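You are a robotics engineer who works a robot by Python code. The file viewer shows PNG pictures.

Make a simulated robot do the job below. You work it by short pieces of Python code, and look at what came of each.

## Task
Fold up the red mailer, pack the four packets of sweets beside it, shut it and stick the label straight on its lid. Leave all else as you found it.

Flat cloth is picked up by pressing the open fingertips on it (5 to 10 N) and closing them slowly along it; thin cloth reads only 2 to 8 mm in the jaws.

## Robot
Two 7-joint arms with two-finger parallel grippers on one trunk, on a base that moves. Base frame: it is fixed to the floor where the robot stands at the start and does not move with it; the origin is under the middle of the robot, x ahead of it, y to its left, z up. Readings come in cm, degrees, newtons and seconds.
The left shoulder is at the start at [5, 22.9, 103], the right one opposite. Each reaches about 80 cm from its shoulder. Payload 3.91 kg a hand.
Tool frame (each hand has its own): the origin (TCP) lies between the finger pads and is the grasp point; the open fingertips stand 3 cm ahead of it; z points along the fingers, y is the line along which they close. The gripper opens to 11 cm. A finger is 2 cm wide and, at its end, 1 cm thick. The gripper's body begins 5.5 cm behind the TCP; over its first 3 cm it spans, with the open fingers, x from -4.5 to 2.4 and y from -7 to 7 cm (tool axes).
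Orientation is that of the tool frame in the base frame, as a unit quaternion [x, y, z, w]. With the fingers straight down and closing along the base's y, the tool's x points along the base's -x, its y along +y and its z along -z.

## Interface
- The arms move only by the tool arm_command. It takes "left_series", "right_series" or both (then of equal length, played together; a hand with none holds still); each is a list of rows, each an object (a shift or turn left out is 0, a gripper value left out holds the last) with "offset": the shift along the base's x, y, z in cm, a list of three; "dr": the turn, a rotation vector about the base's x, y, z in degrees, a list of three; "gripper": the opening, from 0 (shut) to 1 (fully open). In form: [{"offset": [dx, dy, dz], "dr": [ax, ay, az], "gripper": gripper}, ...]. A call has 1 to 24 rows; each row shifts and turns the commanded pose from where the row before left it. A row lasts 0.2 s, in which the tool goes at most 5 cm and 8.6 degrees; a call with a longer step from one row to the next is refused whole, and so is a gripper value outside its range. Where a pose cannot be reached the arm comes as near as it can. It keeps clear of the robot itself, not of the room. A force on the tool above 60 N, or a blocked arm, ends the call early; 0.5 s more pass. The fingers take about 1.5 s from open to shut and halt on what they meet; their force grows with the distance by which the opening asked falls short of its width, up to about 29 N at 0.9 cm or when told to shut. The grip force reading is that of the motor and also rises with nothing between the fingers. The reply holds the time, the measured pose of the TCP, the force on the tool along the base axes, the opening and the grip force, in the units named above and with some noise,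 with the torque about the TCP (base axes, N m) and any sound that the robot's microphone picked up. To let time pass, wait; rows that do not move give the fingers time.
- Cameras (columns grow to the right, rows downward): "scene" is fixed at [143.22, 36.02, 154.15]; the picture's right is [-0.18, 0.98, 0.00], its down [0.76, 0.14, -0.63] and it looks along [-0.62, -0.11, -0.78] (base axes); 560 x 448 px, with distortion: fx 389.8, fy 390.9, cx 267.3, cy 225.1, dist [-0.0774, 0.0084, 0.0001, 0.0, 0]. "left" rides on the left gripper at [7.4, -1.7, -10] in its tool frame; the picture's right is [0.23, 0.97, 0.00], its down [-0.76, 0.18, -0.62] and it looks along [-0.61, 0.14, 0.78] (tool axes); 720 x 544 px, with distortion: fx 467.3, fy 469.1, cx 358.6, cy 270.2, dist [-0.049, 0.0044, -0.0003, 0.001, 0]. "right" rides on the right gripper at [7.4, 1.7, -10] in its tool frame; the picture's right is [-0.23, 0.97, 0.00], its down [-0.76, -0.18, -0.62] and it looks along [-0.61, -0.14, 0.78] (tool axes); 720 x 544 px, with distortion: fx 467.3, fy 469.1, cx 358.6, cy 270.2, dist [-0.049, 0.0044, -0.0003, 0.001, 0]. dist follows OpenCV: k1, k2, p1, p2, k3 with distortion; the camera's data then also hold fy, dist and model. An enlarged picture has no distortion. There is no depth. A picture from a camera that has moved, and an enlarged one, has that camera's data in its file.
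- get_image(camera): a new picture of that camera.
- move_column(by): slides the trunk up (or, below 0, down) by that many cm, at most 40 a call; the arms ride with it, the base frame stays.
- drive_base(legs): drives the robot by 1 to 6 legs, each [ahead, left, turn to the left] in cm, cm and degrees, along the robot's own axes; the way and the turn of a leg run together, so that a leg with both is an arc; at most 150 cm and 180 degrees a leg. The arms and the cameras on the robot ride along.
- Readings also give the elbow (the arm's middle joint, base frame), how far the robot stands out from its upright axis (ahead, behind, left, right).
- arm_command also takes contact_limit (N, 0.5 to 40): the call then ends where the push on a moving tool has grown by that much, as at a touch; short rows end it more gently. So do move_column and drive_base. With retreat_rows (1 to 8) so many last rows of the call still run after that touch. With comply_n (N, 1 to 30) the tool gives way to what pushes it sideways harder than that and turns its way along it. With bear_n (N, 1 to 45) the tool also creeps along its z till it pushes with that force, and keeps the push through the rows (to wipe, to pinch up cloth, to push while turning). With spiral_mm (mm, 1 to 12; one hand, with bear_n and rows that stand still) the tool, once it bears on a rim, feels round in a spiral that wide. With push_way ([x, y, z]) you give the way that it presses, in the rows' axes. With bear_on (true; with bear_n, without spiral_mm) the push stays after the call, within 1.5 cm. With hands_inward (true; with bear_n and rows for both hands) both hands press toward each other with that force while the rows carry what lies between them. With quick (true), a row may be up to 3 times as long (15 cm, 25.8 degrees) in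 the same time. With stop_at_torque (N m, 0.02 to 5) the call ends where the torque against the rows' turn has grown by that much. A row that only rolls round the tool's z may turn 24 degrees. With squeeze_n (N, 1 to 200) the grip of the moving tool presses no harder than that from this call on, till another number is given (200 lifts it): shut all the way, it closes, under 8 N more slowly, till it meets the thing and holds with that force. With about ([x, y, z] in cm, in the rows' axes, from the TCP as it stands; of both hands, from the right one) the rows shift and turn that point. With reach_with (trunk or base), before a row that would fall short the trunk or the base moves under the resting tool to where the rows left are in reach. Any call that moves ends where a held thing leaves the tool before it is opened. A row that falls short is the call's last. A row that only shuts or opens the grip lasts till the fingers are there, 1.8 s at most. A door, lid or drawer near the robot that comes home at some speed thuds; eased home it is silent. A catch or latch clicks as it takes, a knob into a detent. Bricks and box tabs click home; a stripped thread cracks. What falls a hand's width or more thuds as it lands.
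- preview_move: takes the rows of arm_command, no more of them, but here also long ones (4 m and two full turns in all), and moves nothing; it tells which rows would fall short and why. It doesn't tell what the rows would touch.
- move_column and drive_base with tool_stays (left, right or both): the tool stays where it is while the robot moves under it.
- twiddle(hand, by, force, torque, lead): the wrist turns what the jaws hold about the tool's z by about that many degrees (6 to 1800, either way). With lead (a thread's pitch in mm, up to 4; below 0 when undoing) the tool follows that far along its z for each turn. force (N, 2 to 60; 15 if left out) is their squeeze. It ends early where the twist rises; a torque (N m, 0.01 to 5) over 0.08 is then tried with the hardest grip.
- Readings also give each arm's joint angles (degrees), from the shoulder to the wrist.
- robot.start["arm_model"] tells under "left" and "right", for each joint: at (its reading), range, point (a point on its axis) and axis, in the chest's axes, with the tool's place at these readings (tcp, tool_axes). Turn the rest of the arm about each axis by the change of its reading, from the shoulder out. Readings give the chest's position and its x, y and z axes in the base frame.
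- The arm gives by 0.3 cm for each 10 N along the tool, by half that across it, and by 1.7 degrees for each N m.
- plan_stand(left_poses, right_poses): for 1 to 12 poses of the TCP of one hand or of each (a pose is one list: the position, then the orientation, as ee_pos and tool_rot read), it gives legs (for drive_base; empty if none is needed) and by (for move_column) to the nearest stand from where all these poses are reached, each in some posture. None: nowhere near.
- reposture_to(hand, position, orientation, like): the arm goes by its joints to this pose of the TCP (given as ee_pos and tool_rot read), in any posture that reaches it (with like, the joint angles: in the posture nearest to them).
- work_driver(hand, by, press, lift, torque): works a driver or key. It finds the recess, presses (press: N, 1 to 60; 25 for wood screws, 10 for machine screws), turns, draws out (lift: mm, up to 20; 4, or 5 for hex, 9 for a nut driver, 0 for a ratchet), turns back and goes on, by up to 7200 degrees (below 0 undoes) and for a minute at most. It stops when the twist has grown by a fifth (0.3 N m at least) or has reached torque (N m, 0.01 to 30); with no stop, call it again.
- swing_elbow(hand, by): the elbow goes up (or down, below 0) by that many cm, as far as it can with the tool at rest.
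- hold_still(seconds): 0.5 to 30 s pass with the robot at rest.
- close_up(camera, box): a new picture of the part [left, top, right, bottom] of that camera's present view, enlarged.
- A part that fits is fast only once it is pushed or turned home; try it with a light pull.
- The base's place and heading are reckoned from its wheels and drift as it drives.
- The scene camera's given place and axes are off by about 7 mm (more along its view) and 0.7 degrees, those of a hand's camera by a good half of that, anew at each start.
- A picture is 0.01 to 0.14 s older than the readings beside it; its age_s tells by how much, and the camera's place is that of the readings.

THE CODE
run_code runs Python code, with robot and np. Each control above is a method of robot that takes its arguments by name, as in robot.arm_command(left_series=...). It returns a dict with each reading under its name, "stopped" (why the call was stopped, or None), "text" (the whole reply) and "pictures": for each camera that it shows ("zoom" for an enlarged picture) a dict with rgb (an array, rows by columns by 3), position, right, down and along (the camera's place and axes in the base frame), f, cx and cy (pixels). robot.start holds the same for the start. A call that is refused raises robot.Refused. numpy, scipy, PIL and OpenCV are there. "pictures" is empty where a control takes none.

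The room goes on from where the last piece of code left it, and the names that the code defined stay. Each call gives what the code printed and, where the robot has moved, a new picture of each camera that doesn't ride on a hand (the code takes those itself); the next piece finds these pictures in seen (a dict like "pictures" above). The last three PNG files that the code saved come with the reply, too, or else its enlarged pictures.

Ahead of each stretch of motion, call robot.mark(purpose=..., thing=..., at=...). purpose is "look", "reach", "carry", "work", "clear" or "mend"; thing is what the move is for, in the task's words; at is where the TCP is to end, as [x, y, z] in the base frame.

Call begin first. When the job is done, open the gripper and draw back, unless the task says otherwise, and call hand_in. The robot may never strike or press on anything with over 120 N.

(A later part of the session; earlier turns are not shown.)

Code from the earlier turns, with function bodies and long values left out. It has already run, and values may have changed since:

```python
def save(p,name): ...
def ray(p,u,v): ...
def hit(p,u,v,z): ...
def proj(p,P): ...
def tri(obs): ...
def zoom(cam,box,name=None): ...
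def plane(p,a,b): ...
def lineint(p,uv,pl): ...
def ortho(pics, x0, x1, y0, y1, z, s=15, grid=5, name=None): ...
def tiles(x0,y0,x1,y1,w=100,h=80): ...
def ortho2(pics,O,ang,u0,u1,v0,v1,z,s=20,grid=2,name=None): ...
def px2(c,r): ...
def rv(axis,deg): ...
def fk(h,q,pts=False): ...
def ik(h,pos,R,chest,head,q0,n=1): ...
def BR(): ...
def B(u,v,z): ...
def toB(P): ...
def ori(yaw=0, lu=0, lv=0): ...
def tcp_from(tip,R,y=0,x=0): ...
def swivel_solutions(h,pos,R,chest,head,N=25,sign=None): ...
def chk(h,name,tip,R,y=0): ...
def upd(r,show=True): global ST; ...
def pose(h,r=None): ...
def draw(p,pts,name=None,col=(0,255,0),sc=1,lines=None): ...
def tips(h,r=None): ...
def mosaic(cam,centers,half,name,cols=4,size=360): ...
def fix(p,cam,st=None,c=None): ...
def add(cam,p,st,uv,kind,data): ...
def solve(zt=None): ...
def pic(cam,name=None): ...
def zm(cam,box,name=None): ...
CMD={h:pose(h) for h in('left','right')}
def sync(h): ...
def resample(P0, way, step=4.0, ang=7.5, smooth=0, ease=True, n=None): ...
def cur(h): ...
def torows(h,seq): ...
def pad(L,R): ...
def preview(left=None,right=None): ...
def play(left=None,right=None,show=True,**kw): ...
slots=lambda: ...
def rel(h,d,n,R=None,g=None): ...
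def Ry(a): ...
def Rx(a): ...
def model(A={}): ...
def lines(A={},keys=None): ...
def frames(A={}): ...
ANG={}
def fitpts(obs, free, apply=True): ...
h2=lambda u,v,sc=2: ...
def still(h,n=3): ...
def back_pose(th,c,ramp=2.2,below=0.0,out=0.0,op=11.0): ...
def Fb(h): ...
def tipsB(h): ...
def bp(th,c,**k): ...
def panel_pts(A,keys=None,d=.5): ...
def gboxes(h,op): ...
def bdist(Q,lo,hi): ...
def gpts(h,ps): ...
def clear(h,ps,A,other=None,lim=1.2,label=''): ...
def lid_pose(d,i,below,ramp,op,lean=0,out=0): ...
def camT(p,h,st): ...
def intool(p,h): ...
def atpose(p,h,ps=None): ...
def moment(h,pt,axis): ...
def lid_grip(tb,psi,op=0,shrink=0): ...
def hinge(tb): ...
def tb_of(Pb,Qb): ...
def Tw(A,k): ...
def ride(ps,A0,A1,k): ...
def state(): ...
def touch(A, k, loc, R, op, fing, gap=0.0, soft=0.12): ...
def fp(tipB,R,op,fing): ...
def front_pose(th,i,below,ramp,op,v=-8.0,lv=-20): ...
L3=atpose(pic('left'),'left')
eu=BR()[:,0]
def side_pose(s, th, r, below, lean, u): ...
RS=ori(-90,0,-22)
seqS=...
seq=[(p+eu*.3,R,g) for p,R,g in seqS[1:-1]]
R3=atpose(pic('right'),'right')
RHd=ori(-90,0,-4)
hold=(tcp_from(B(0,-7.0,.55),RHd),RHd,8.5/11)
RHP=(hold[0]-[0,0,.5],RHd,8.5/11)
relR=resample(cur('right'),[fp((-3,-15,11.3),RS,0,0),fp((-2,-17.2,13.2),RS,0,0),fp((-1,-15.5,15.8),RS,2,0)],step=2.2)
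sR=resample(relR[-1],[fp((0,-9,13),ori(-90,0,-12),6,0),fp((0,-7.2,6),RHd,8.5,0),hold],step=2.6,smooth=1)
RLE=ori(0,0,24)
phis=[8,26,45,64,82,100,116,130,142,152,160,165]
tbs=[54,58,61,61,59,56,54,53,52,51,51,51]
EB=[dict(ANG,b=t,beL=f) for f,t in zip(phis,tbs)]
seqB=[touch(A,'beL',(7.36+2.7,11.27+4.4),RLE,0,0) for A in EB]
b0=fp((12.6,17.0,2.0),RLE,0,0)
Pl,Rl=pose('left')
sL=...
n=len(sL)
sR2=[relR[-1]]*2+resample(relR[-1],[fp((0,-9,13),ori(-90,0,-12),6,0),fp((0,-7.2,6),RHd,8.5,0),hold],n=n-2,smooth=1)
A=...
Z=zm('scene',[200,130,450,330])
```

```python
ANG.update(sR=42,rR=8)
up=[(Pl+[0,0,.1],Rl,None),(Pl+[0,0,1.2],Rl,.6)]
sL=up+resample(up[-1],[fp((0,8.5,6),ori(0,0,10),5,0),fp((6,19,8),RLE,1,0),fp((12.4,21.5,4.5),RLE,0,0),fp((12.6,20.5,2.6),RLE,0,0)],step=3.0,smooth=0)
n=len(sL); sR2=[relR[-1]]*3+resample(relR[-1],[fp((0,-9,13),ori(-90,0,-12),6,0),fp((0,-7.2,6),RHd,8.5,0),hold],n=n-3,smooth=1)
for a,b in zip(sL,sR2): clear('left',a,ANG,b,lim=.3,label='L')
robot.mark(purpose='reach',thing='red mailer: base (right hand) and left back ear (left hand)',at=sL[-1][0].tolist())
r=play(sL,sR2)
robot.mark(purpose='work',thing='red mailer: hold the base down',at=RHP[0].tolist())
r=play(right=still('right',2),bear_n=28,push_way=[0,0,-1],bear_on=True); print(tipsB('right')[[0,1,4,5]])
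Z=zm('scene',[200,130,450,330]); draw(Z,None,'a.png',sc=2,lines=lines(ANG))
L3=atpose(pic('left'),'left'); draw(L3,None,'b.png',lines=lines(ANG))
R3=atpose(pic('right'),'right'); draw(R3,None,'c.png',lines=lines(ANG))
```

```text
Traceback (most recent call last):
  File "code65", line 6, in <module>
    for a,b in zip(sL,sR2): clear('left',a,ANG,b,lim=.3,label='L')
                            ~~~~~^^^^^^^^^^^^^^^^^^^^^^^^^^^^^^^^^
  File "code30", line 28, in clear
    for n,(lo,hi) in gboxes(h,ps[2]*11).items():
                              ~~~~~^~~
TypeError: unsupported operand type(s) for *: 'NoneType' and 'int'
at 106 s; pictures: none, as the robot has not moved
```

```python
sL[0]=(sL[0][0],sL[0][1],.64)
for a,b in zip(sL,sR2): clear('left',a,ANG,b,lim=.3,label='L')
robot.mark(purpose='reach',thing='red mailer: base (right hand) and left back ear (left hand)',at=sL[-1][0].tolist())
r=play(sL,sR2)
robot.mark(purpose='work',thing='red mailer: hold the base down',at=RHP[0].tolist())
r=play(right=still('right',2),bear_n=28,push_way=[0,0,-1],bear_on=True); print(tipsB('right')[[0,1,4,5]])
Z=zm('scene',[200,130,450,330]); draw(Z,None,'a.png',sc=2,lines=lines(ANG))
L3=atpose(pic('left'),'left'); draw(L3,None,'b.png',lines=lines(ANG))
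R3=atpose(pic('right'),'right'); draw(R3,None,'c.png',lines=lines(ANG))
```

```text
L zmin 0.1 f+/base 0.15
L zmin 1.2 
L zmin 2.2 
L zmin 4.2 
L zmin 5.5 
L zmin 5.9 
L zmin 6.3 
L zmin 6.8 
L zmin 7.4 
L zmin 6.2 
L zmin 5.0 
L zmin 3.5 
L zmin 2.2 
t 109.6 stopped None
left pos [98.12, 56.0, 82.61] box [12.43 22.04  4.31] F [-1.2, -0.1, 0.9] T [-0.06, -0.01, 0.02] open 0.0 23.0 q [77.7, 18.8, -60.1, 39.2, 86.1, -96.4, 3.7]
right pos [75.81, 33.69, 82.06] box [ 0.09 -7.    3.76] F [0.6, -0.2, 0.3] T [0.02, 0.01, -0.01] open 8.42 0.0 q [79.8, 31.0, -81.6, 107.1, -97.2, 91.5, -0.5]
["left joints allow a turn about the tool's z of: [170.0, -170.0]", "right joints allow a turn about the tool's z of: [180.0, -170.0]"]
  err left [-0.17  0.32 -1.03] [ 0.5  0.8 -0.3]
  err right [0.09 0.21 0.22] [-0.1  0.3  0.3]
t 110.5 stopped None
left pos [98.08, 56.01, 82.64] box [12.39 22.03  4.34] F [0.2, 0.1, 0.4] T [0.0, 0.04, 0.01] open 0.0 23.0 q [77.6, 18.8, -60.1, 39.2, 86.1, -96.3, 3.7]
right pos [75.65, 33.68, 81.4] box [-0.05 -7.07  3.1 ] F [-0.8, -1.1, 11.9] T [-0.14, 0.02, -0.02] open 8.42 0.0 q [79.1, 31.0, -82.1, 107.0, -98.2, 90.9, -0.6]
["right joints allow a turn about the tool's z of: [180.0, -170.0]"]
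[[-4.27 -5.88  0.18]
 [-4.26 -7.87  0.04]
 [ 4.15 -5.85  0.18]
 [ 4.16 -7.84  0.03]]
at 111 s; pictures: scene, a.png, b.png, c.png
```

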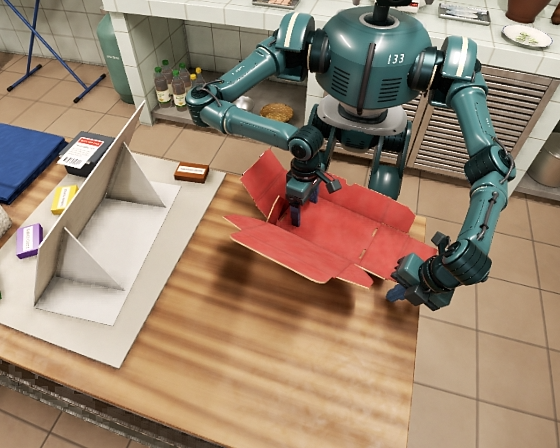

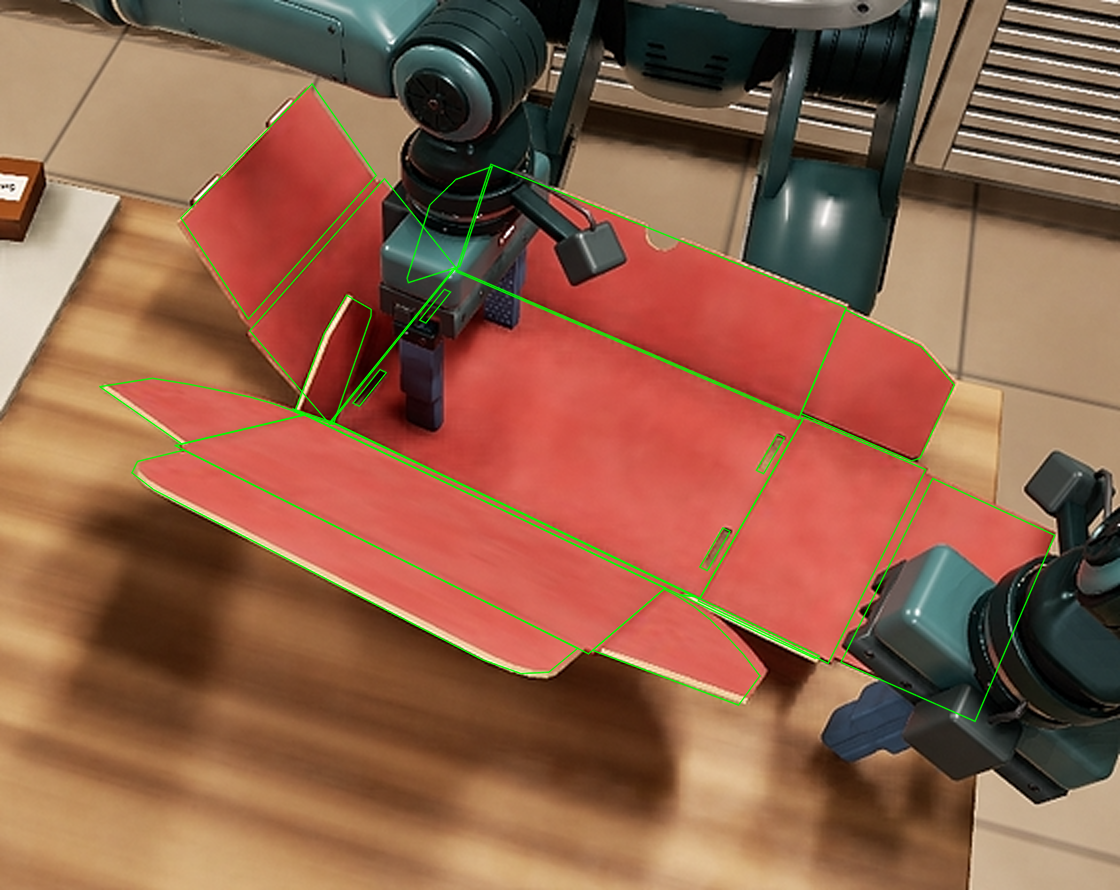

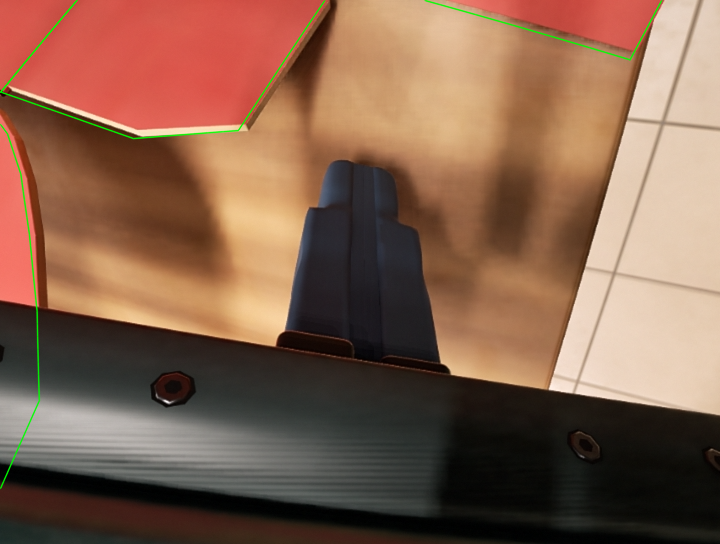

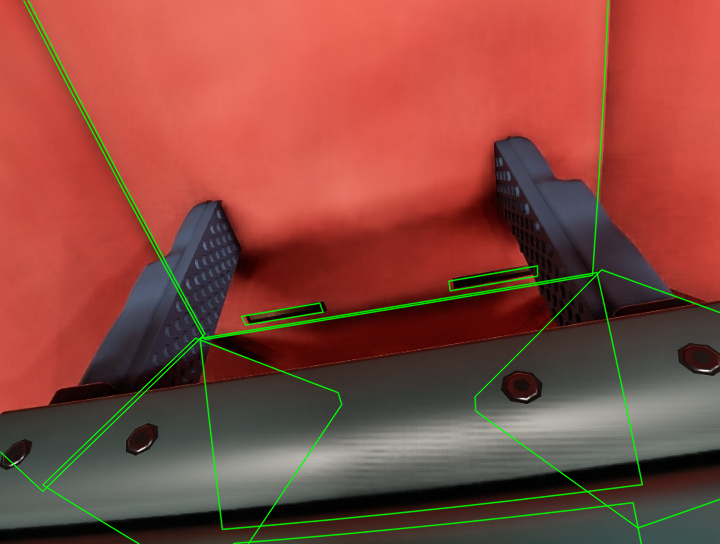

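```python
sync('left')
seq=[fp((12.6,18.8,1.7),RLE,0,0),fp((12.4,17.0,1.9),RLE,0,0),fp((11.0,16.7,1.9),RLE,0,0)]+seqB
robot.mark(purpose='work',thing='red mailer: fold the left back ear in',at=seq[-1][0].tolist())
pv=preview(left=seq)
if 'every row' in pv['text']:
    r=play(left=seq); print(Fb('left'))
    Z=zm('scene',[200,130,450,330]); draw(Z,None,'a.png',sc=2,lines=lines(EB[-1]))
    L3=atpose(pic('left'),'left'); draw(L3,None,'b.png',lines=lines(EB[-1]))
```

```text
preview: every row is in reach
t 114.6 stopped None
left pos [88.01, 45.21, 83.76] box [7.09 8.25 5.46] F [-0.6, 1.0, 0.5] T [-0.01, -0.03, -0.02] open 0.0 23.0 q [72.0, 21.5, -62.7, 74.2, 88.3, -91.7, 34.0]
right pos [75.66, 33.68, 81.38] box [-0.04 -7.07  3.08] F [-3.2, -1.6, 25.7] T [-0.25, 0.25, -0.01] open 8.42 0.0 q [79.4, 30.8, -81.9, 106.8, -97.9, 91.3, -0.7]
["left joints allow a turn about the tool's z of: [200.0, -140.0]"]
  err left [ 0.05  0.04 -0.14] [ 0.   0.5 -0.3]
[-0.93  0.7   0.5 ]
at 115 s; pictures: scene, a.png, b.png
```

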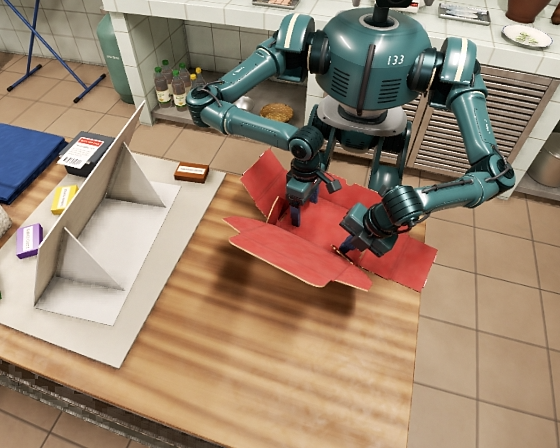

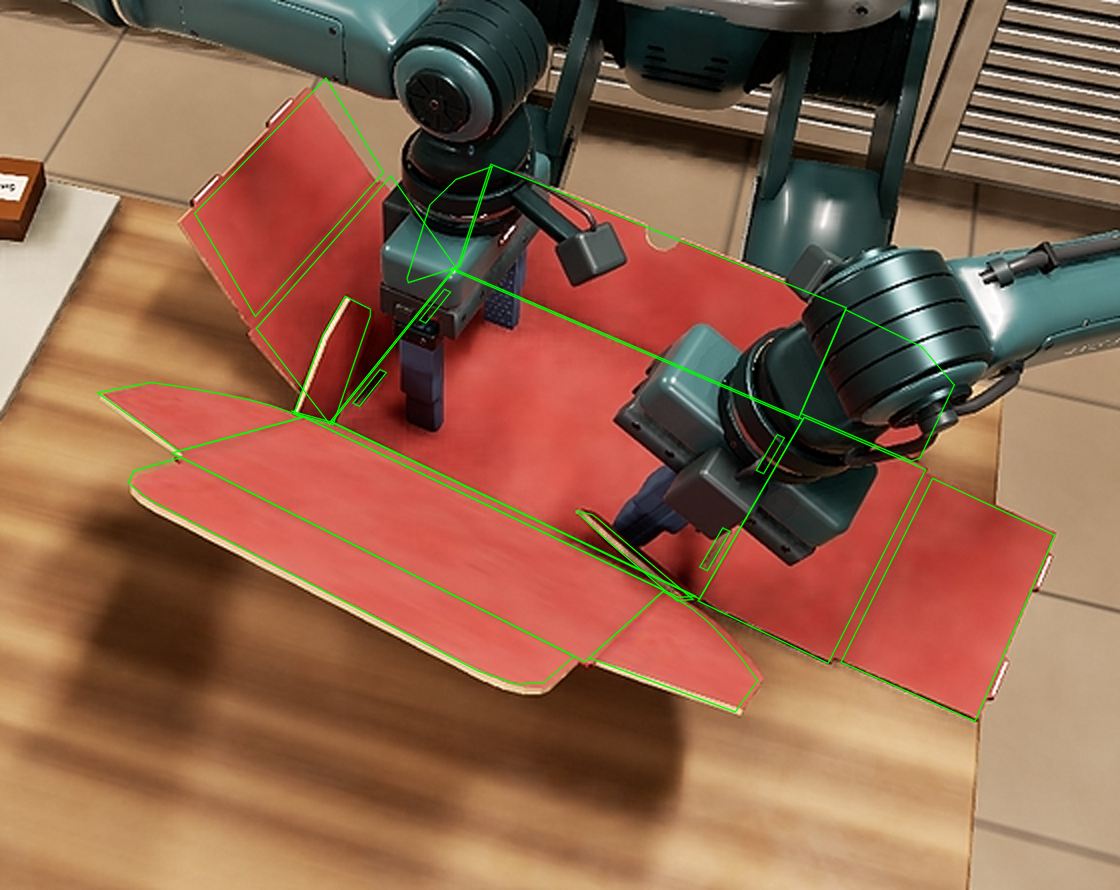

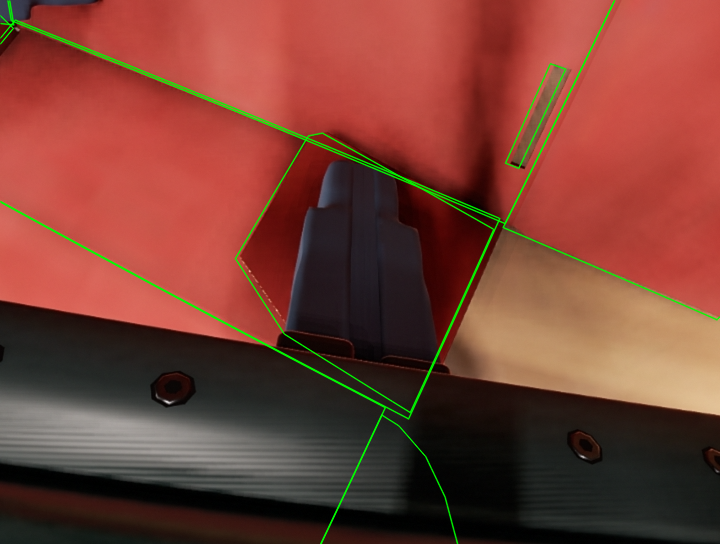

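```python
ANG.update(b=51,beL=84)
phis=[8,26,45,64,82,100,116,130,142,152,160,166]; tfs=[64,69,72,72,70,67,64,62,61,60,60,60]
EF=[dict(ANG,f=t,feL=f) for f,t in zip(phis,tfs)]
seqFL=[touch(A,'feL',(-7.32-2.7,11.27+4.4),RLE,0,0) for A in EF]
way=resample(cur('left'),[fp((4.2,9,4.2),RLE,0,0),fp((0,11.5,5.5),RLE,0,0),fp((-6,15.5,7.6),RLE,0,0),fp((-11.8,18.2,6.8),RLE,0,0),fp((-12,17.4,2.4),RLE,0,0)],step=2.8,smooth=0)
for ps in way: clear('left',ps,ANG,RHP,lim=.7,label='way'+str(toB(ps[0]+3*ps[1][:,2])))
for ps,A in zip(seqFL,EF): clear('left',ps,A,RHP,lim=.7,label=str(A['feL'])+str(toB(ps[0]+3*ps[1][:,2])))
seq=[fp((-10.6,16.8,2.1),RLE,0,0)]+seqFL
pv=preview(left=way+seq[1::2])
if 'every row' in pv['text']:
    robot.mark(purpose='reach',thing='red mailer: left front ear',at=way[-1][0].tolist())
    r=play(left=way,show=False)
    robot.mark(purpose='work',thing='red mailer: fold the left front ear in',at=seq[-1][0].tolist())
    r=play(left=seq); print(Fb('left'))
    Z=zm('scene',[200,130,450,330]); draw(Z,None,'a.png',sc=2,lines=lines(EF[-1]))
    L3=atpose(pic('left'),'left'); draw(L3,None,'b.png',lines=lines(EF[-1]))
```

```text
way[6.   7.72 3.35] zmin 2.9 F+/beL 0.14; body/hand 2.84
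way[3.91 9.17 4.29] zmin 3.9 f+/beL 0.64; F+/beL -0.27
way[ 1.65 10.52  4.99] zmin 4.6 f+/beL 0.22
way[-0.59 11.89  5.71] zmin 5.3 
way[-2.77 13.34  6.47] zmin 6.1 
way[-4.94 14.79  7.23] zmin 6.8 
way[-7.26 16.08  7.43] zmin 7.0 
way[-9.7  17.22  7.09] zmin 6.7 
way[-11.82  18.13   6.41] zmin 6.0 
way[-11.94  17.64   3.74] zmin 3.3 
way[-12.   17.4   2.4] zmin 2.0 
8[-9.11 16.55  2.12] zmin 1.7 f+/feL -0.11; f-/feL -0.31; F+/feL -0.28; F-/feL -0.48
26[-7.63 16.21  2.65] zmin 2.2 f+/feL 0.49; f-/feL 0.06; F+/feL 0.39; F-/feL -0.20
45[-6.31 15.42  2.99] zmin 2.6 f-/feL 0.28; F-/feL 0.13
64[-5.46 14.27  3.26] zmin 2.9 f-/feL 0.28; F-/feL 0.42
82[-4.97 12.99  3.51] zmin 3.1 f-/feL 0.28
100[-3.49 11.61  3.68] zmin 3.3 f-/feL 0.29
116[-3.88 10.41  3.69] zmin 3.3 f-/feL 0.28
130[-4.52  9.49  3.51] zmin 3.1 f-/feL 0.28
142[-5.14  8.82  3.23] zmin 2.8 f-/feL 0.28
152[-5.75  8.35  2.96] zmin 2.5 f+/feL 0.60; f-/feL 0.28
160[-6.21  7.9   2.77] zmin 2.4 f+/feL 0.46; f-/feL 0.29
166[-6.59  7.22  2.78] zmin 2.4 f+/feL 0.30; f-/feL 0.28
preview: every row is in reach
t 120.2 stopped None
left pos [75.49, 50.32, 83.48] box [-6.43  8.3   5.18] F [0.4, -0.3, 0.9] T [-0.02, -0.01, 0.02] open 0.0 23.2 q [61.7, 39.5, -58.9, 111.9, 89.3, -90.3, 51.6]
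right pos [75.66, 33.68, 81.38] box [-0.04 -7.07  3.08] F [-2.7, -2.4, 28.6] T [-0.25, 0.25, 0.0] open 8.42 0.0 q [79.2, 30.8, -82.0, 106.8, -98.0, 91.1, -0.7]
["left joints allow a turn about the tool's z of: [220.0, -120.0]"]
  err left [ 0.16 -0.15 -0.34] [ 0.2  0.  -0.4]
[ 0.48 -0.13  0.9 ]
at 120 s; pictures: scene, a.png, b.png
```

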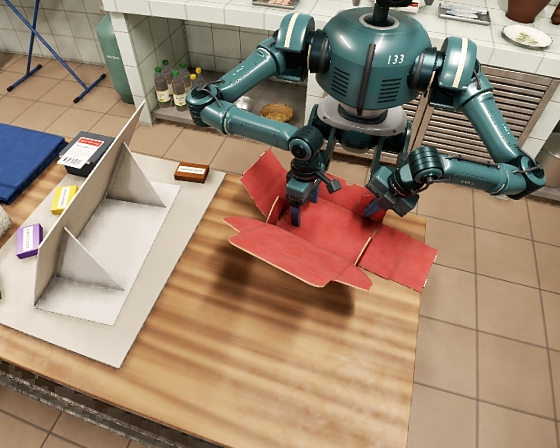

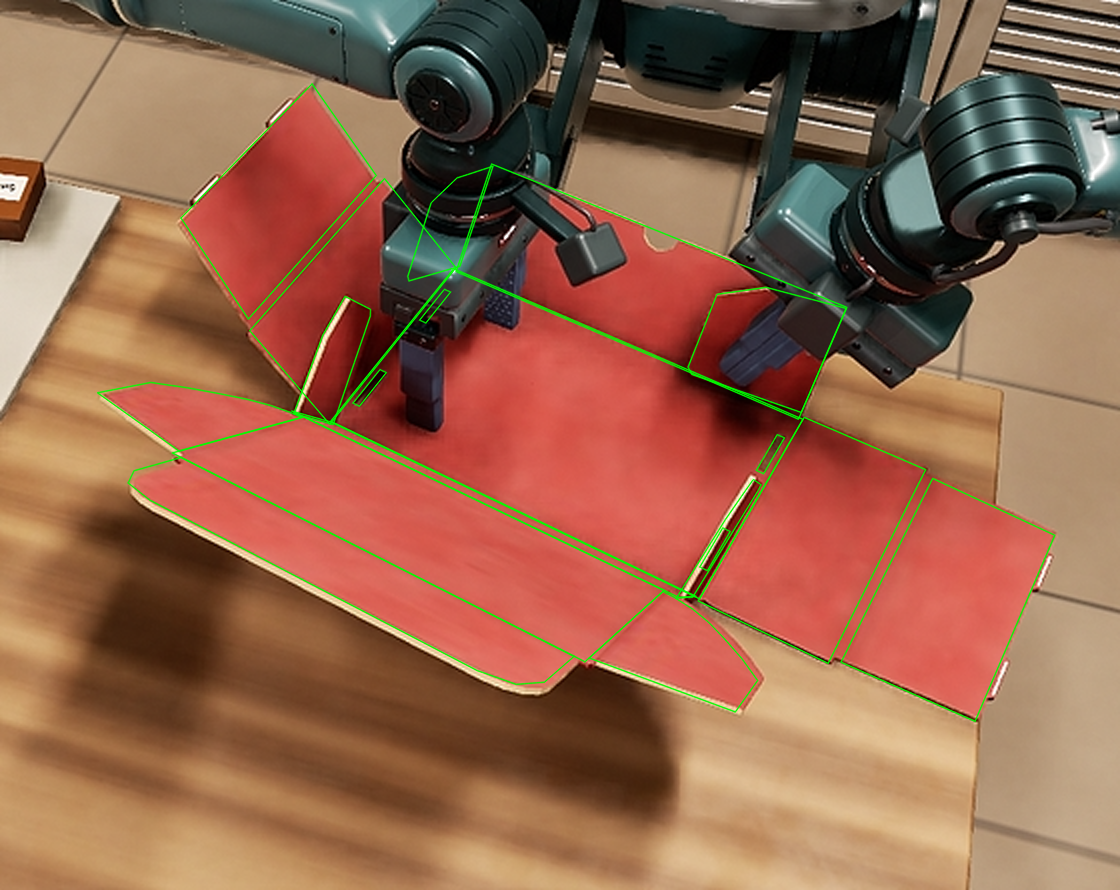

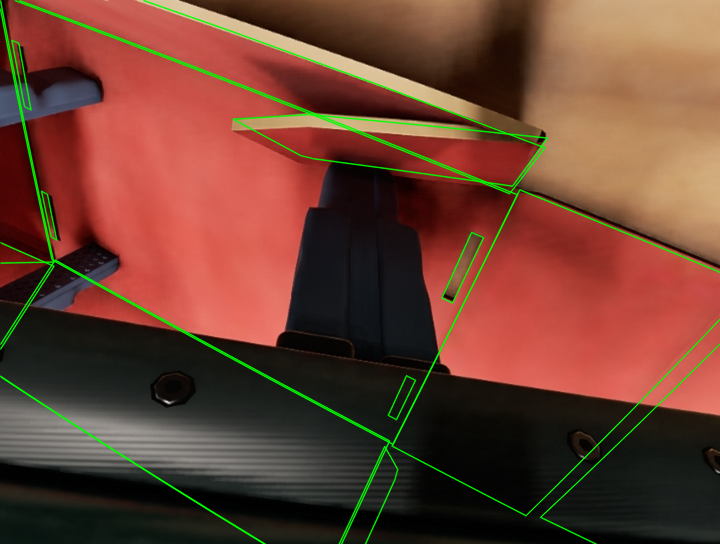

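```python
ANG.update(f=60.5,feL=85)
SWL=[(0,15.4,1.7,33,-6.2),(0,14.72,1.7,33,-6.2),(3,14.5,1.7,33,-6.2),(9,14.3,1.7,33,-6.2),(17,14.05,1.8,33,-6.1),(27,13.85,1.9,33,-5.8),(38,13.7,2.1,31,-5.2),(49,13.7,2.3,28,-4.4),(60,13.7,2.4,25,-3.6)]
seqS=[side_pose(1,*a) for a in SWL]
RSL=ori(0,0,22)
seqS+=[touch({'sL':t,'rL':d},'iL',(u,19.27+3.4),RSL,0,0) for t,d,u in((58,28,-2.8),(68,28,-2.2),(78,28,-2),(88,28,-2),(95,28,-2))]
R_=seqS[0][1]
rel1=[touch(dict(ANG,f=62,feL=f),'feL',(-7.32-h,11.27+4.4),RLE,0,0,gap=g) for f,h,g in((150,3.2,0),(128,4.3,0),(104,4.8,0),(80,4.5,.3))]
way=resample(rel1[-1],[fp((-6,20,4.5),R_,0,0),fp((-6.2,28.3,2.4),R_,0,0),fp((-6.2,28.3,-.2),R_,0,0),seqS[0]],step=3,smooth=0)
for ps in way: clear('left',ps,ANG,RHP,lim=.7,label='way'+str(toB(ps[0]+3*ps[1][:,2])))
for ps in seqS: print(toB(ps[0]+3*ps[1][:,2]),end='')
clear('left',seqS[-1],dict(ANG,sL=95,rL=28),RHP,lim=.7)
pv=preview(left=rel1[1::2]+way+seqS[1:])
if 'every row' in pv['text']:
    robot.mark(purpose='reach',thing='red mailer: left side wall',at=seqS[0][0].tolist())
    r=play(left=rel1+way); print(tipsB('left')[[2,3]],Fb('left'))
    Z=zm('scene',[200,130,450,330]); draw(Z,None,'a.png',sc=2,lines=lines(ANG))
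    L3=atpose(pic('left'),'left'); draw(L3,None,'b.png',lines=lines(ANG))
```

```text
way[-6.43 14.79  5.26] zmin 4.8 
way[-6.2  17.52  4.85] zmin 4.4 
way[-6.01 20.27  4.43] zmin 3.9 
way[-6.08 23.13  3.71] zmin 3.2 
way[-6.14 26.    2.98] zmin 2.4 
way[-6.2  28.3   1.82] zmin 1.3 
way[-6.2  27.73 -0.93] zmin -1.5 
way[-6.2  26.81 -2.09] zmin -2.6 f-/iL 0.64
[-6.2  26.81 -2.09][-6.2  26.13 -2.09][-6.2  25.89 -1.33][-6.2  25.54  0.15][-6.1  24.79  1.93][-5.8  23.64  4.03][-5.2  22.07  6.  ][-4.4  20.29  7.72][-3.6  18.24  9.15][-2.8  16.83  9.55][-2.2  15.02 10.16][-2.   13.14 10.45][-2.   11.23 10.41][-2.    9.91 10.18] zmin 9.8 f-/iL 0.28
preview: every row is in reach
t 123.1 stopped None
left pos [83.49, 68.64, 78.5] box [-5.87 28.28  0.2 ] F [-0.5, 0.1, 0.1] T [0.0, 0.0, -0.02] open 0.0 22.8 q [51.3, 57.5, -50.0, 88.7, 102.6, -90.2, 9.8]
right pos [75.67, 33.69, 81.38] box [-0.04 -7.06  3.08] F [-3.2, -2.2, 28.4] T [-0.26, 0.23, 0.04] open 8.42 0.1 q [79.3, 30.8, -81.9, 106.8, -97.9, 91.2, -0.7]
["left joints allow a turn about the tool's z of: [180.0, -160.0]"]
  err left [ 0.33 -0.17 -0.23] [ 0.2  0.2 -0.3]
[[-4.89 25.81 -1.78]
 [-6.89 25.82 -1.78]] [-0.5  -0.09  0.1 ]
at 123 s; pictures: scene, a.png, b.png
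```

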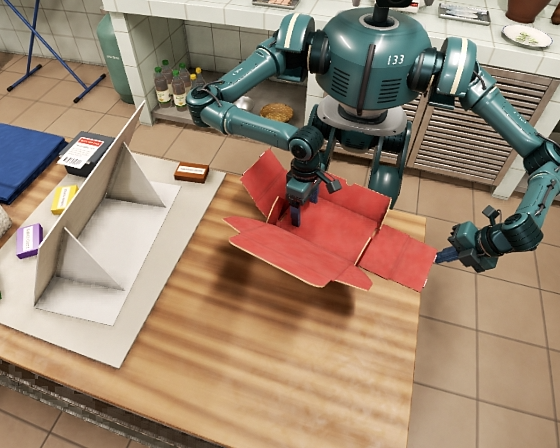

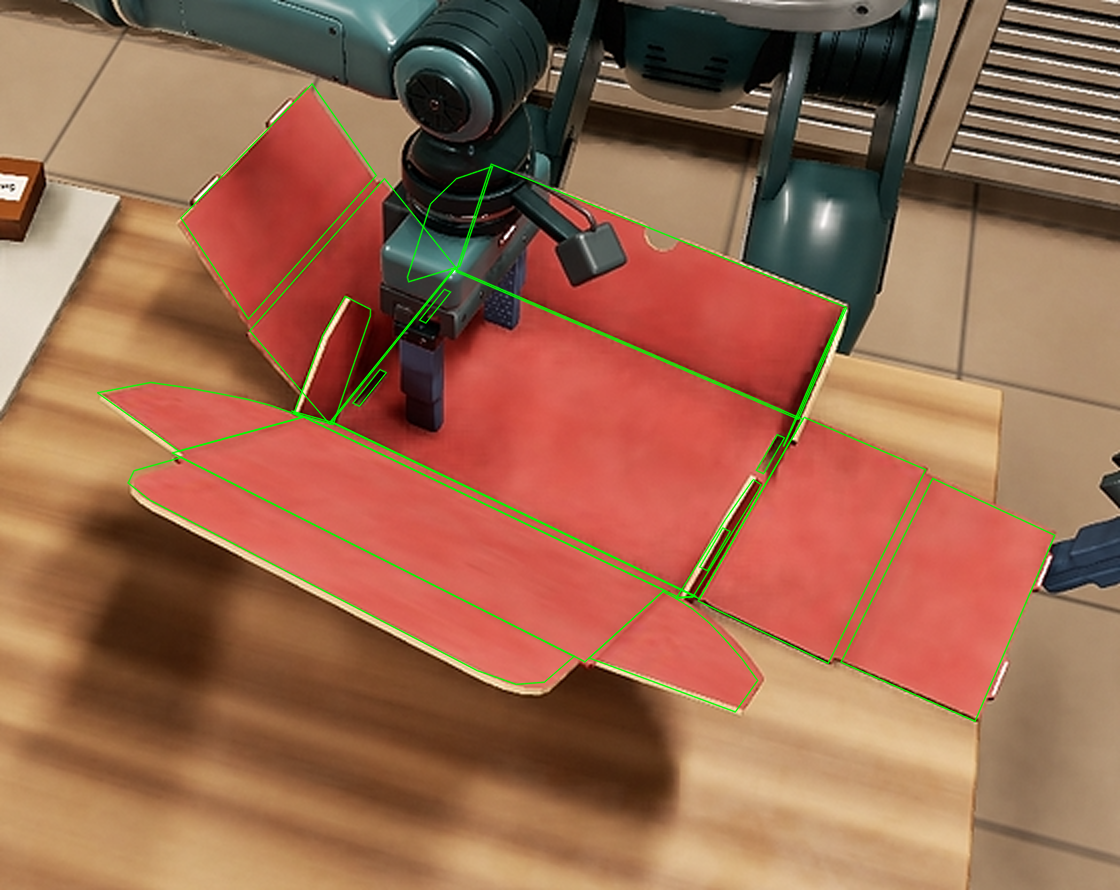

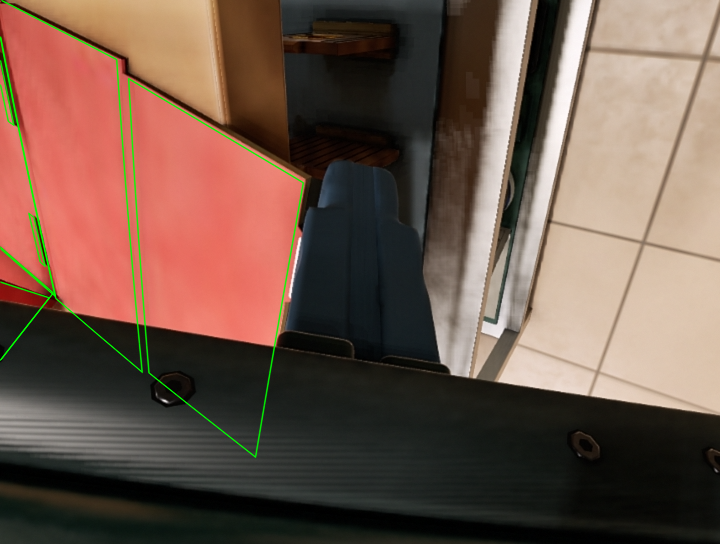

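```python
CMD['left']=(CMD['left'][0]+BR()@[.25,-.1,-.2],CMD['left'][1])
seq=[(p-eu*.3,R,g) for p,R,g in seqS[1:]]
robot.mark(purpose='work',thing='red mailer: raise the left side wall',at=seq[-1][0].tolist())
r=play(left=seq); print(Fb('left'))
A=dict(ANG,sL=96,rL=25,feL=98,beL=98)
Z=zm('scene',[200,130,450,330]); draw(Z,None,'a.png',sc=2,lines=lines(A))
back=[fp((-2,13,10.4),RSL,0,0),fp((-2,16.5,10),RSL,0,0),fp((-2,19.6,9.2),RSL,0,0),fp((-2,21.6,8.4),RSL,0,0)]
r=play(left=back)
A=dict(ANG,sL=46,rL=10)
Z=zm('scene',[200,130,450,330]); draw(Z,None,'b.png',sc=2,lines=lines(A))
L3=atpose(pic('left'),'left'); draw(L3,None,'c.png',lines=lines(A))
```

```text
t 126.2 stopped None
left pos [80.23, 51.41, 91.27] box [-2.44 11.08 12.97] F [-0.6, 1.0, 0.9] T [0.01, 0.02, -0.01] open 0.0 23.2 q [73.2, 35.8, -55.7, 100.6, 96.1, -99.9, 48.6]
right pos [75.72, 33.56, 81.45] box [ 0.06 -7.16  3.15] F [-1.8, -3.1, 28.4] T [-0.24, 0.22, -0.3] open 8.42 0.1 q [79.4, 30.8, -81.8, 106.7, -97.9, 91.3, -0.2]
["left joints allow a turn about the tool's z of: [220.0, -120.0]"]
  err left [-0.14  0.05  0.01] [ 0.   0.  -0.2]
[-0.93  0.7   0.9 ]
t 127.5 stopped None
left pos [84.73, 61.96, 89.52] box [-2.22 22.55 11.22] F [-0.6, -0.2, -0.1] T [0.0, 0.03, 0.0] open 0.0 22.8 q [69.7, 47.3, -53.1, 92.9, 97.0, -102.0, 29.8]
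right pos [75.72, 33.56, 81.45] box [ 0.06 -7.16  3.15] F [-2.3, -2.8, 29.0] T [-0.22, 0.27, -0.27] open 8.42 0.1 q [79.0, 30.8, -82.1, 106.6, -98.4, 90.9, -0.3]
["left joints allow a turn about the tool's z of: [200.0, -140.0]"]
  err left [-0.22 -0.17  0.04] [-0.   0.2 -0.1]
at 128 s; pictures: scene, a.png, b.png, c.png
```

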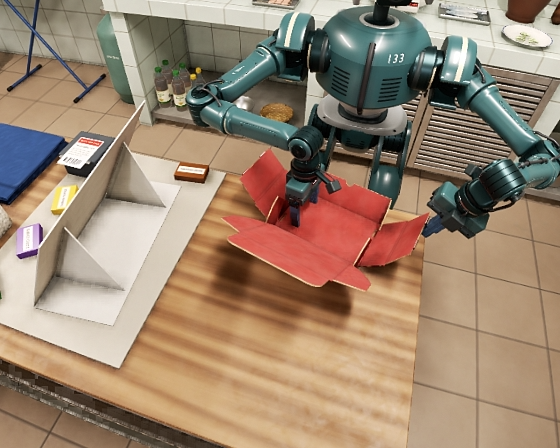

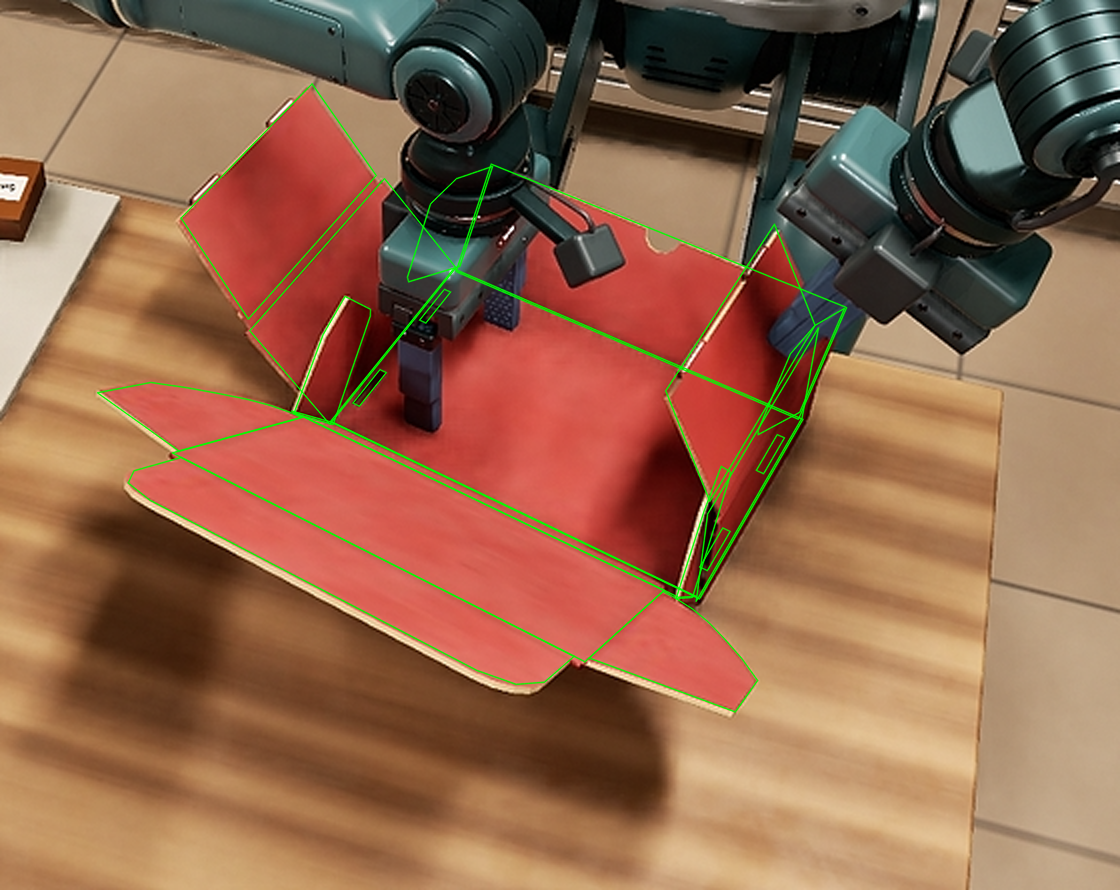

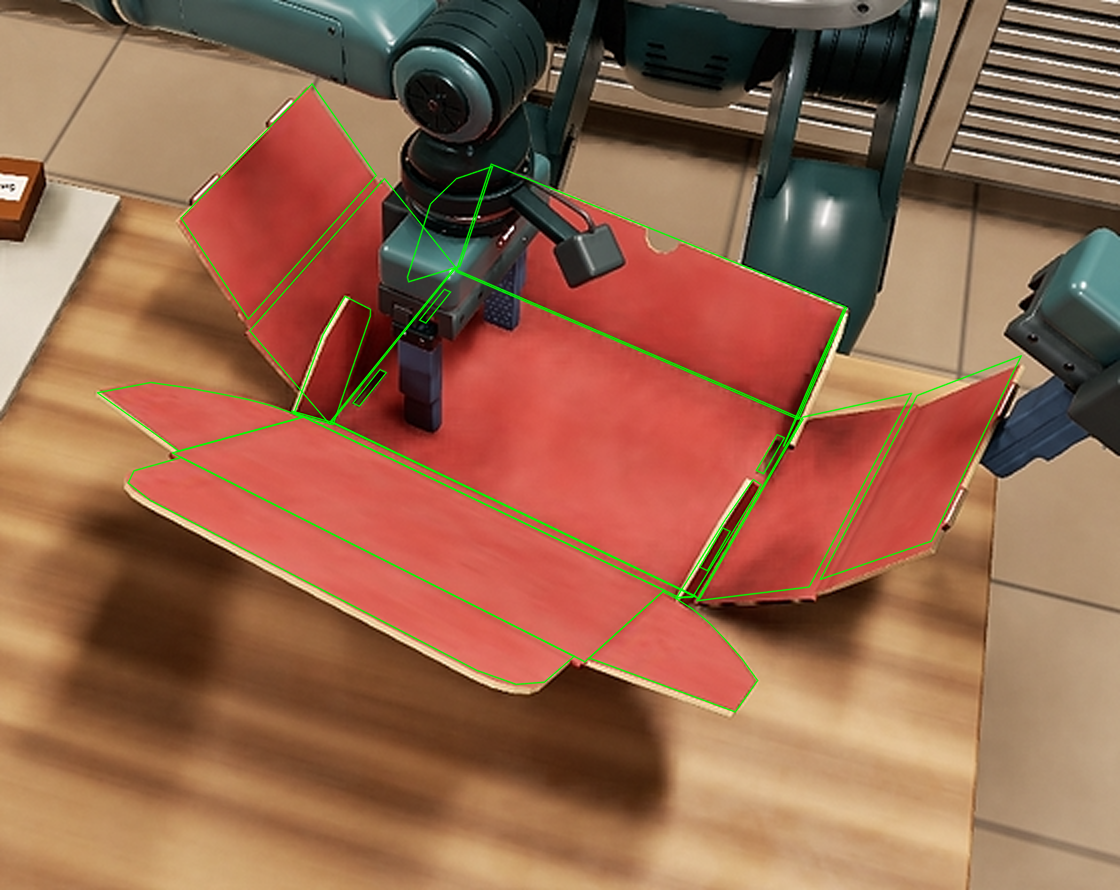

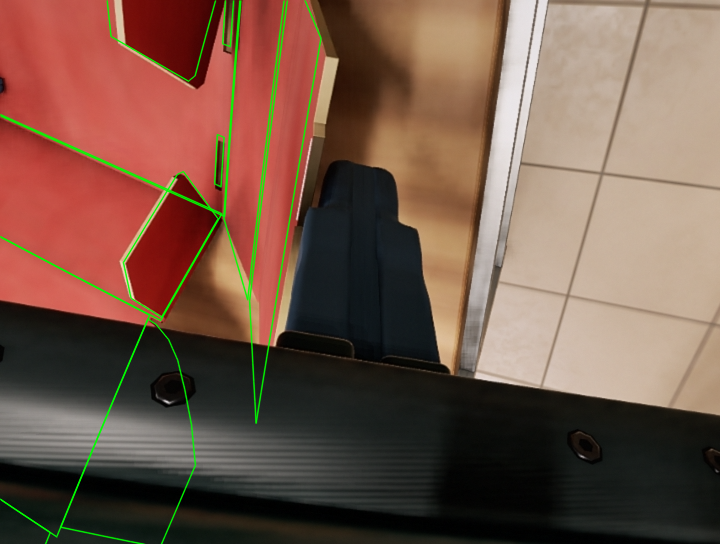

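```python
ANG.update(sL=43,rL=12,feL=84,beL=85)
Pr,Rr=pose('right'); CMD['right']=(Pr-[0,0,1.2],Rr)
RT=ori(-90,3,0)
hv=fp((7.55,-11.7,9.3),RT,11,1)
up=[(Pr+[0,0,.2],Rr,8.5/11),(Pr+[0,0,1.8],Rr,8.5/11)]
sR=up+resample(up[-1],[fp((4.7,-7.4,7.5),ori(-90,1,-2),9.4,1),fp((6,-8.6,10),RT,11,1),fp((7.55,-11.7,10),RT,11,1)],step=2.4,smooth=1)
for ps in sR: clear('right',ps,ANG,lim=.7,label='R')
robot.mark(purpose='reach',thing='red mailer: the two right ears',at=hv[0].tolist())
r=play(right=sR); sync('right'); print(tipsB('right'))
Z=zm('scene',[225,140,365,252]); draw(Z,None,'a.png',sc=2,lines=lines(ANG))
R3=atpose(pic('right'),'right'); draw(R3,None,'b.png',sc=1.5,lines=lines(ANG))
```

```text
R zmin 0.3 f+/base 0.30; f-/base 0.30
R zmin 1.9 
R zmin 3.1 
R zmin 4.9 
R zmin 6.8 
R zmin 8.5 
R zmin 9.6 
R zmin 9.9 
R zmin 9.9 
t 130.0 stopped None
left pos [84.85, 62.12, 89.57] box [-2.17 22.74 11.27] F [0.6, -0.1, 0.6] T [0.01, -0.01, 0.01] open 0.0 22.7 q [69.9, 47.3, -53.0, 92.9, 97.1, -102.2, 29.9]
right pos [75.88, 28.58, 91.28] box [  2.07 -11.72  12.98] F [-0.4, 0.7, -1.2] T [0.0, 0.03, -0.01] open 10.95 0.1 q [92.0, 35.7, -79.0, 103.6, -82.3, 101.6, -6.9]
["right joints allow a turn about the tool's z of: [180.0, -160.0]"]
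  err right [-0.14 -0.02 -0.3 ] [0.3 0.  0.5]
[[ -3.56 -10.76  10.28]
 [ -3.54 -12.76  10.27]
 [ -4.54 -12.77  10.32]
 [ -4.56 -10.77  10.33]
 [  7.37 -10.65   9.7 ]
 [  7.39 -12.65   9.69]
 [  8.39 -12.64   9.64]
 [  8.37 -10.64   9.65]]
at 130 s; pictures: scene, a.png, b.png
```

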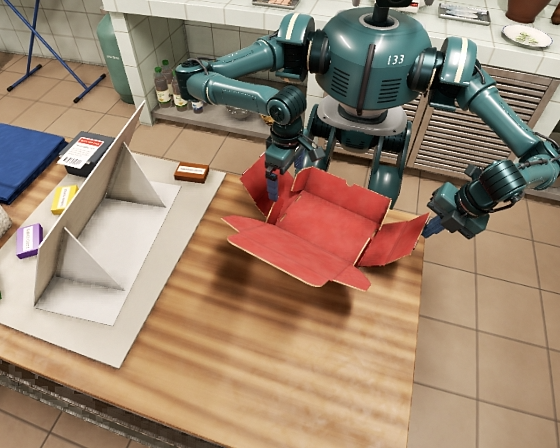

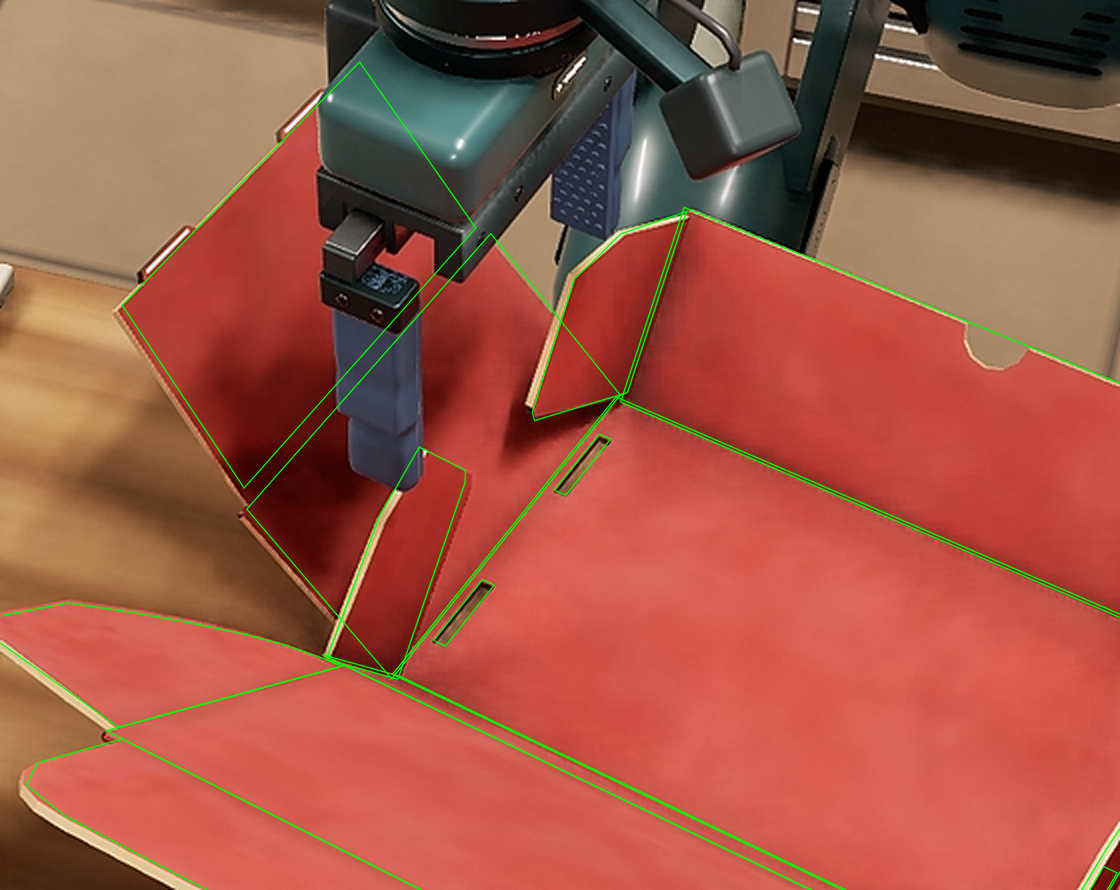

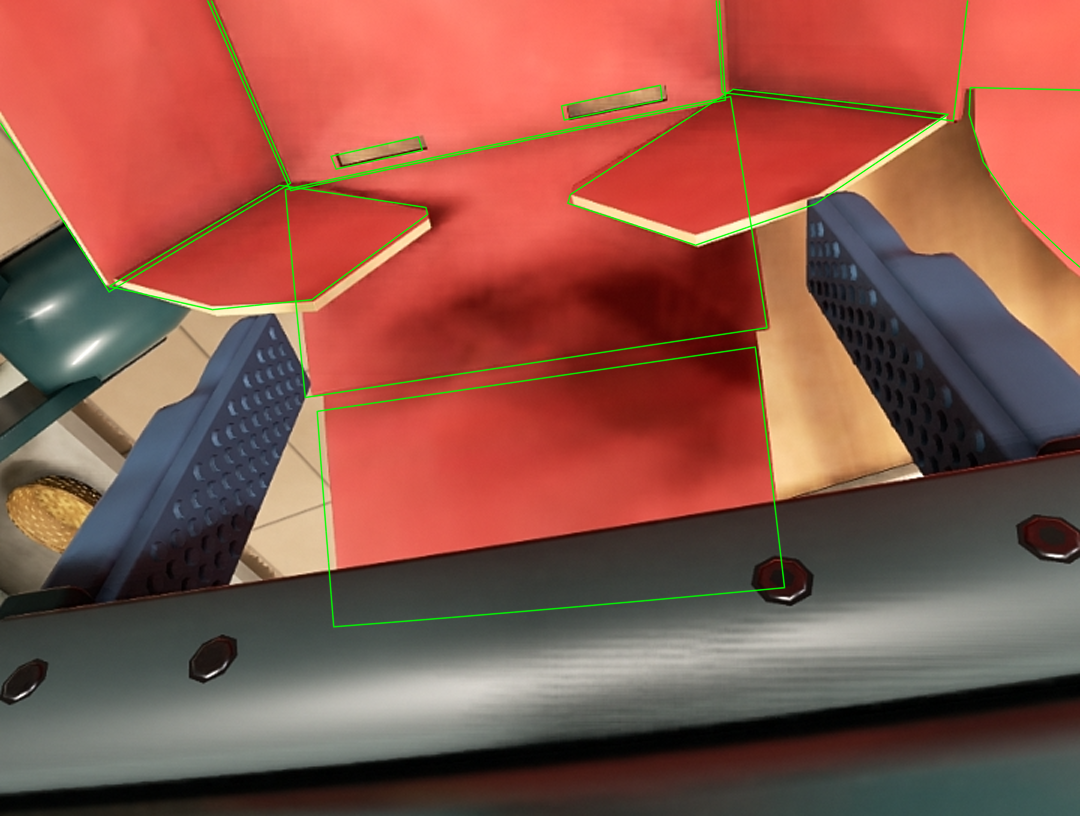

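```python
p1=fp((7.75,-11.85,8.3),RT,11,1)
robot.mark(purpose='work',thing='red mailer: pull the back wall upright by its ear',at=fp((5.1,-11.7,7.7),RT,11,1)[0].tolist())
play(right=resample(cur('right'),[p1],n=2),show=False)
r=play(right=still('right',3),bear_n=7,push_way=[0,0,-1]); print(tipsB('right')[[0,4]],Fb('right'))
r=play(right=rel('right',BR()@[-2.65,.15,-.2],7),bear_n=7,push_way=[0,0,-1]); print(tipsB('right')[[0,4]],Fb('right'))
A=dict(ANG,b=70,beR=86)
Z=zm('scene',[200,130,450,330]); draw(Z,None,'a.png',sc=2,lines=lines(A))
R3=atpose(pic('right'),'right'); draw(R3,None,'b.png',sc=1.5,lines=lines(A))
```

```text
t 131.7 stopped None
left pos [84.82, 62.12, 89.56] box [-2.19 22.73 11.26] F [0.5, 0.0, 0.0] T [0.0, 0.0, -0.02] open 0.0 23.1 q [69.9, 47.3, -53.0, 92.9, 97.1, -102.2, 29.9]
right pos [76.32, 28.34, 89.4] box [  2.57 -11.77  11.1 ] F [0.2, -0.9, 6.7] T [-0.16, -0.37, 0.01] open 10.95 0.1 q [90.2, 35.9, -80.2, 103.6, -84.9, 100.0, -7.4]
["right joints allow a turn about the tool's z of: [180.0, -160.0]"]
[[ -3.04 -10.81   8.35]
 [  7.9  -10.76   7.85]] [ 0.52 -0.76  6.7 ]
t 133.4 stopped None
left pos [84.82, 62.12, 89.56] box [-2.19 22.73 11.26] F [0.5, 0.6, 0.3] T [-0.02, 0.03, -0.01] open 0.0 22.3 q [69.9, 47.3, -53.0, 92.9, 97.1, -102.2, 29.9]
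right pos [73.95, 29.53, 89.09] box [ -0.07 -11.56  10.79] F [-0.2, -0.1, 5.1] T [-0.12, -0.23, -0.04] open 10.94 0.1 q [89.8, 36.4, -80.0, 109.1, -84.3, 99.6, -2.4]
["right joints allow a turn about the tool's z of: [170.0, -170.0]"]
[[ -5.68 -10.59   8.04]
 [  5.25 -10.54   7.54]] [-0.15 -0.17  5.1 ]
at 133 s; pictures: scene, a.png, b.png
```

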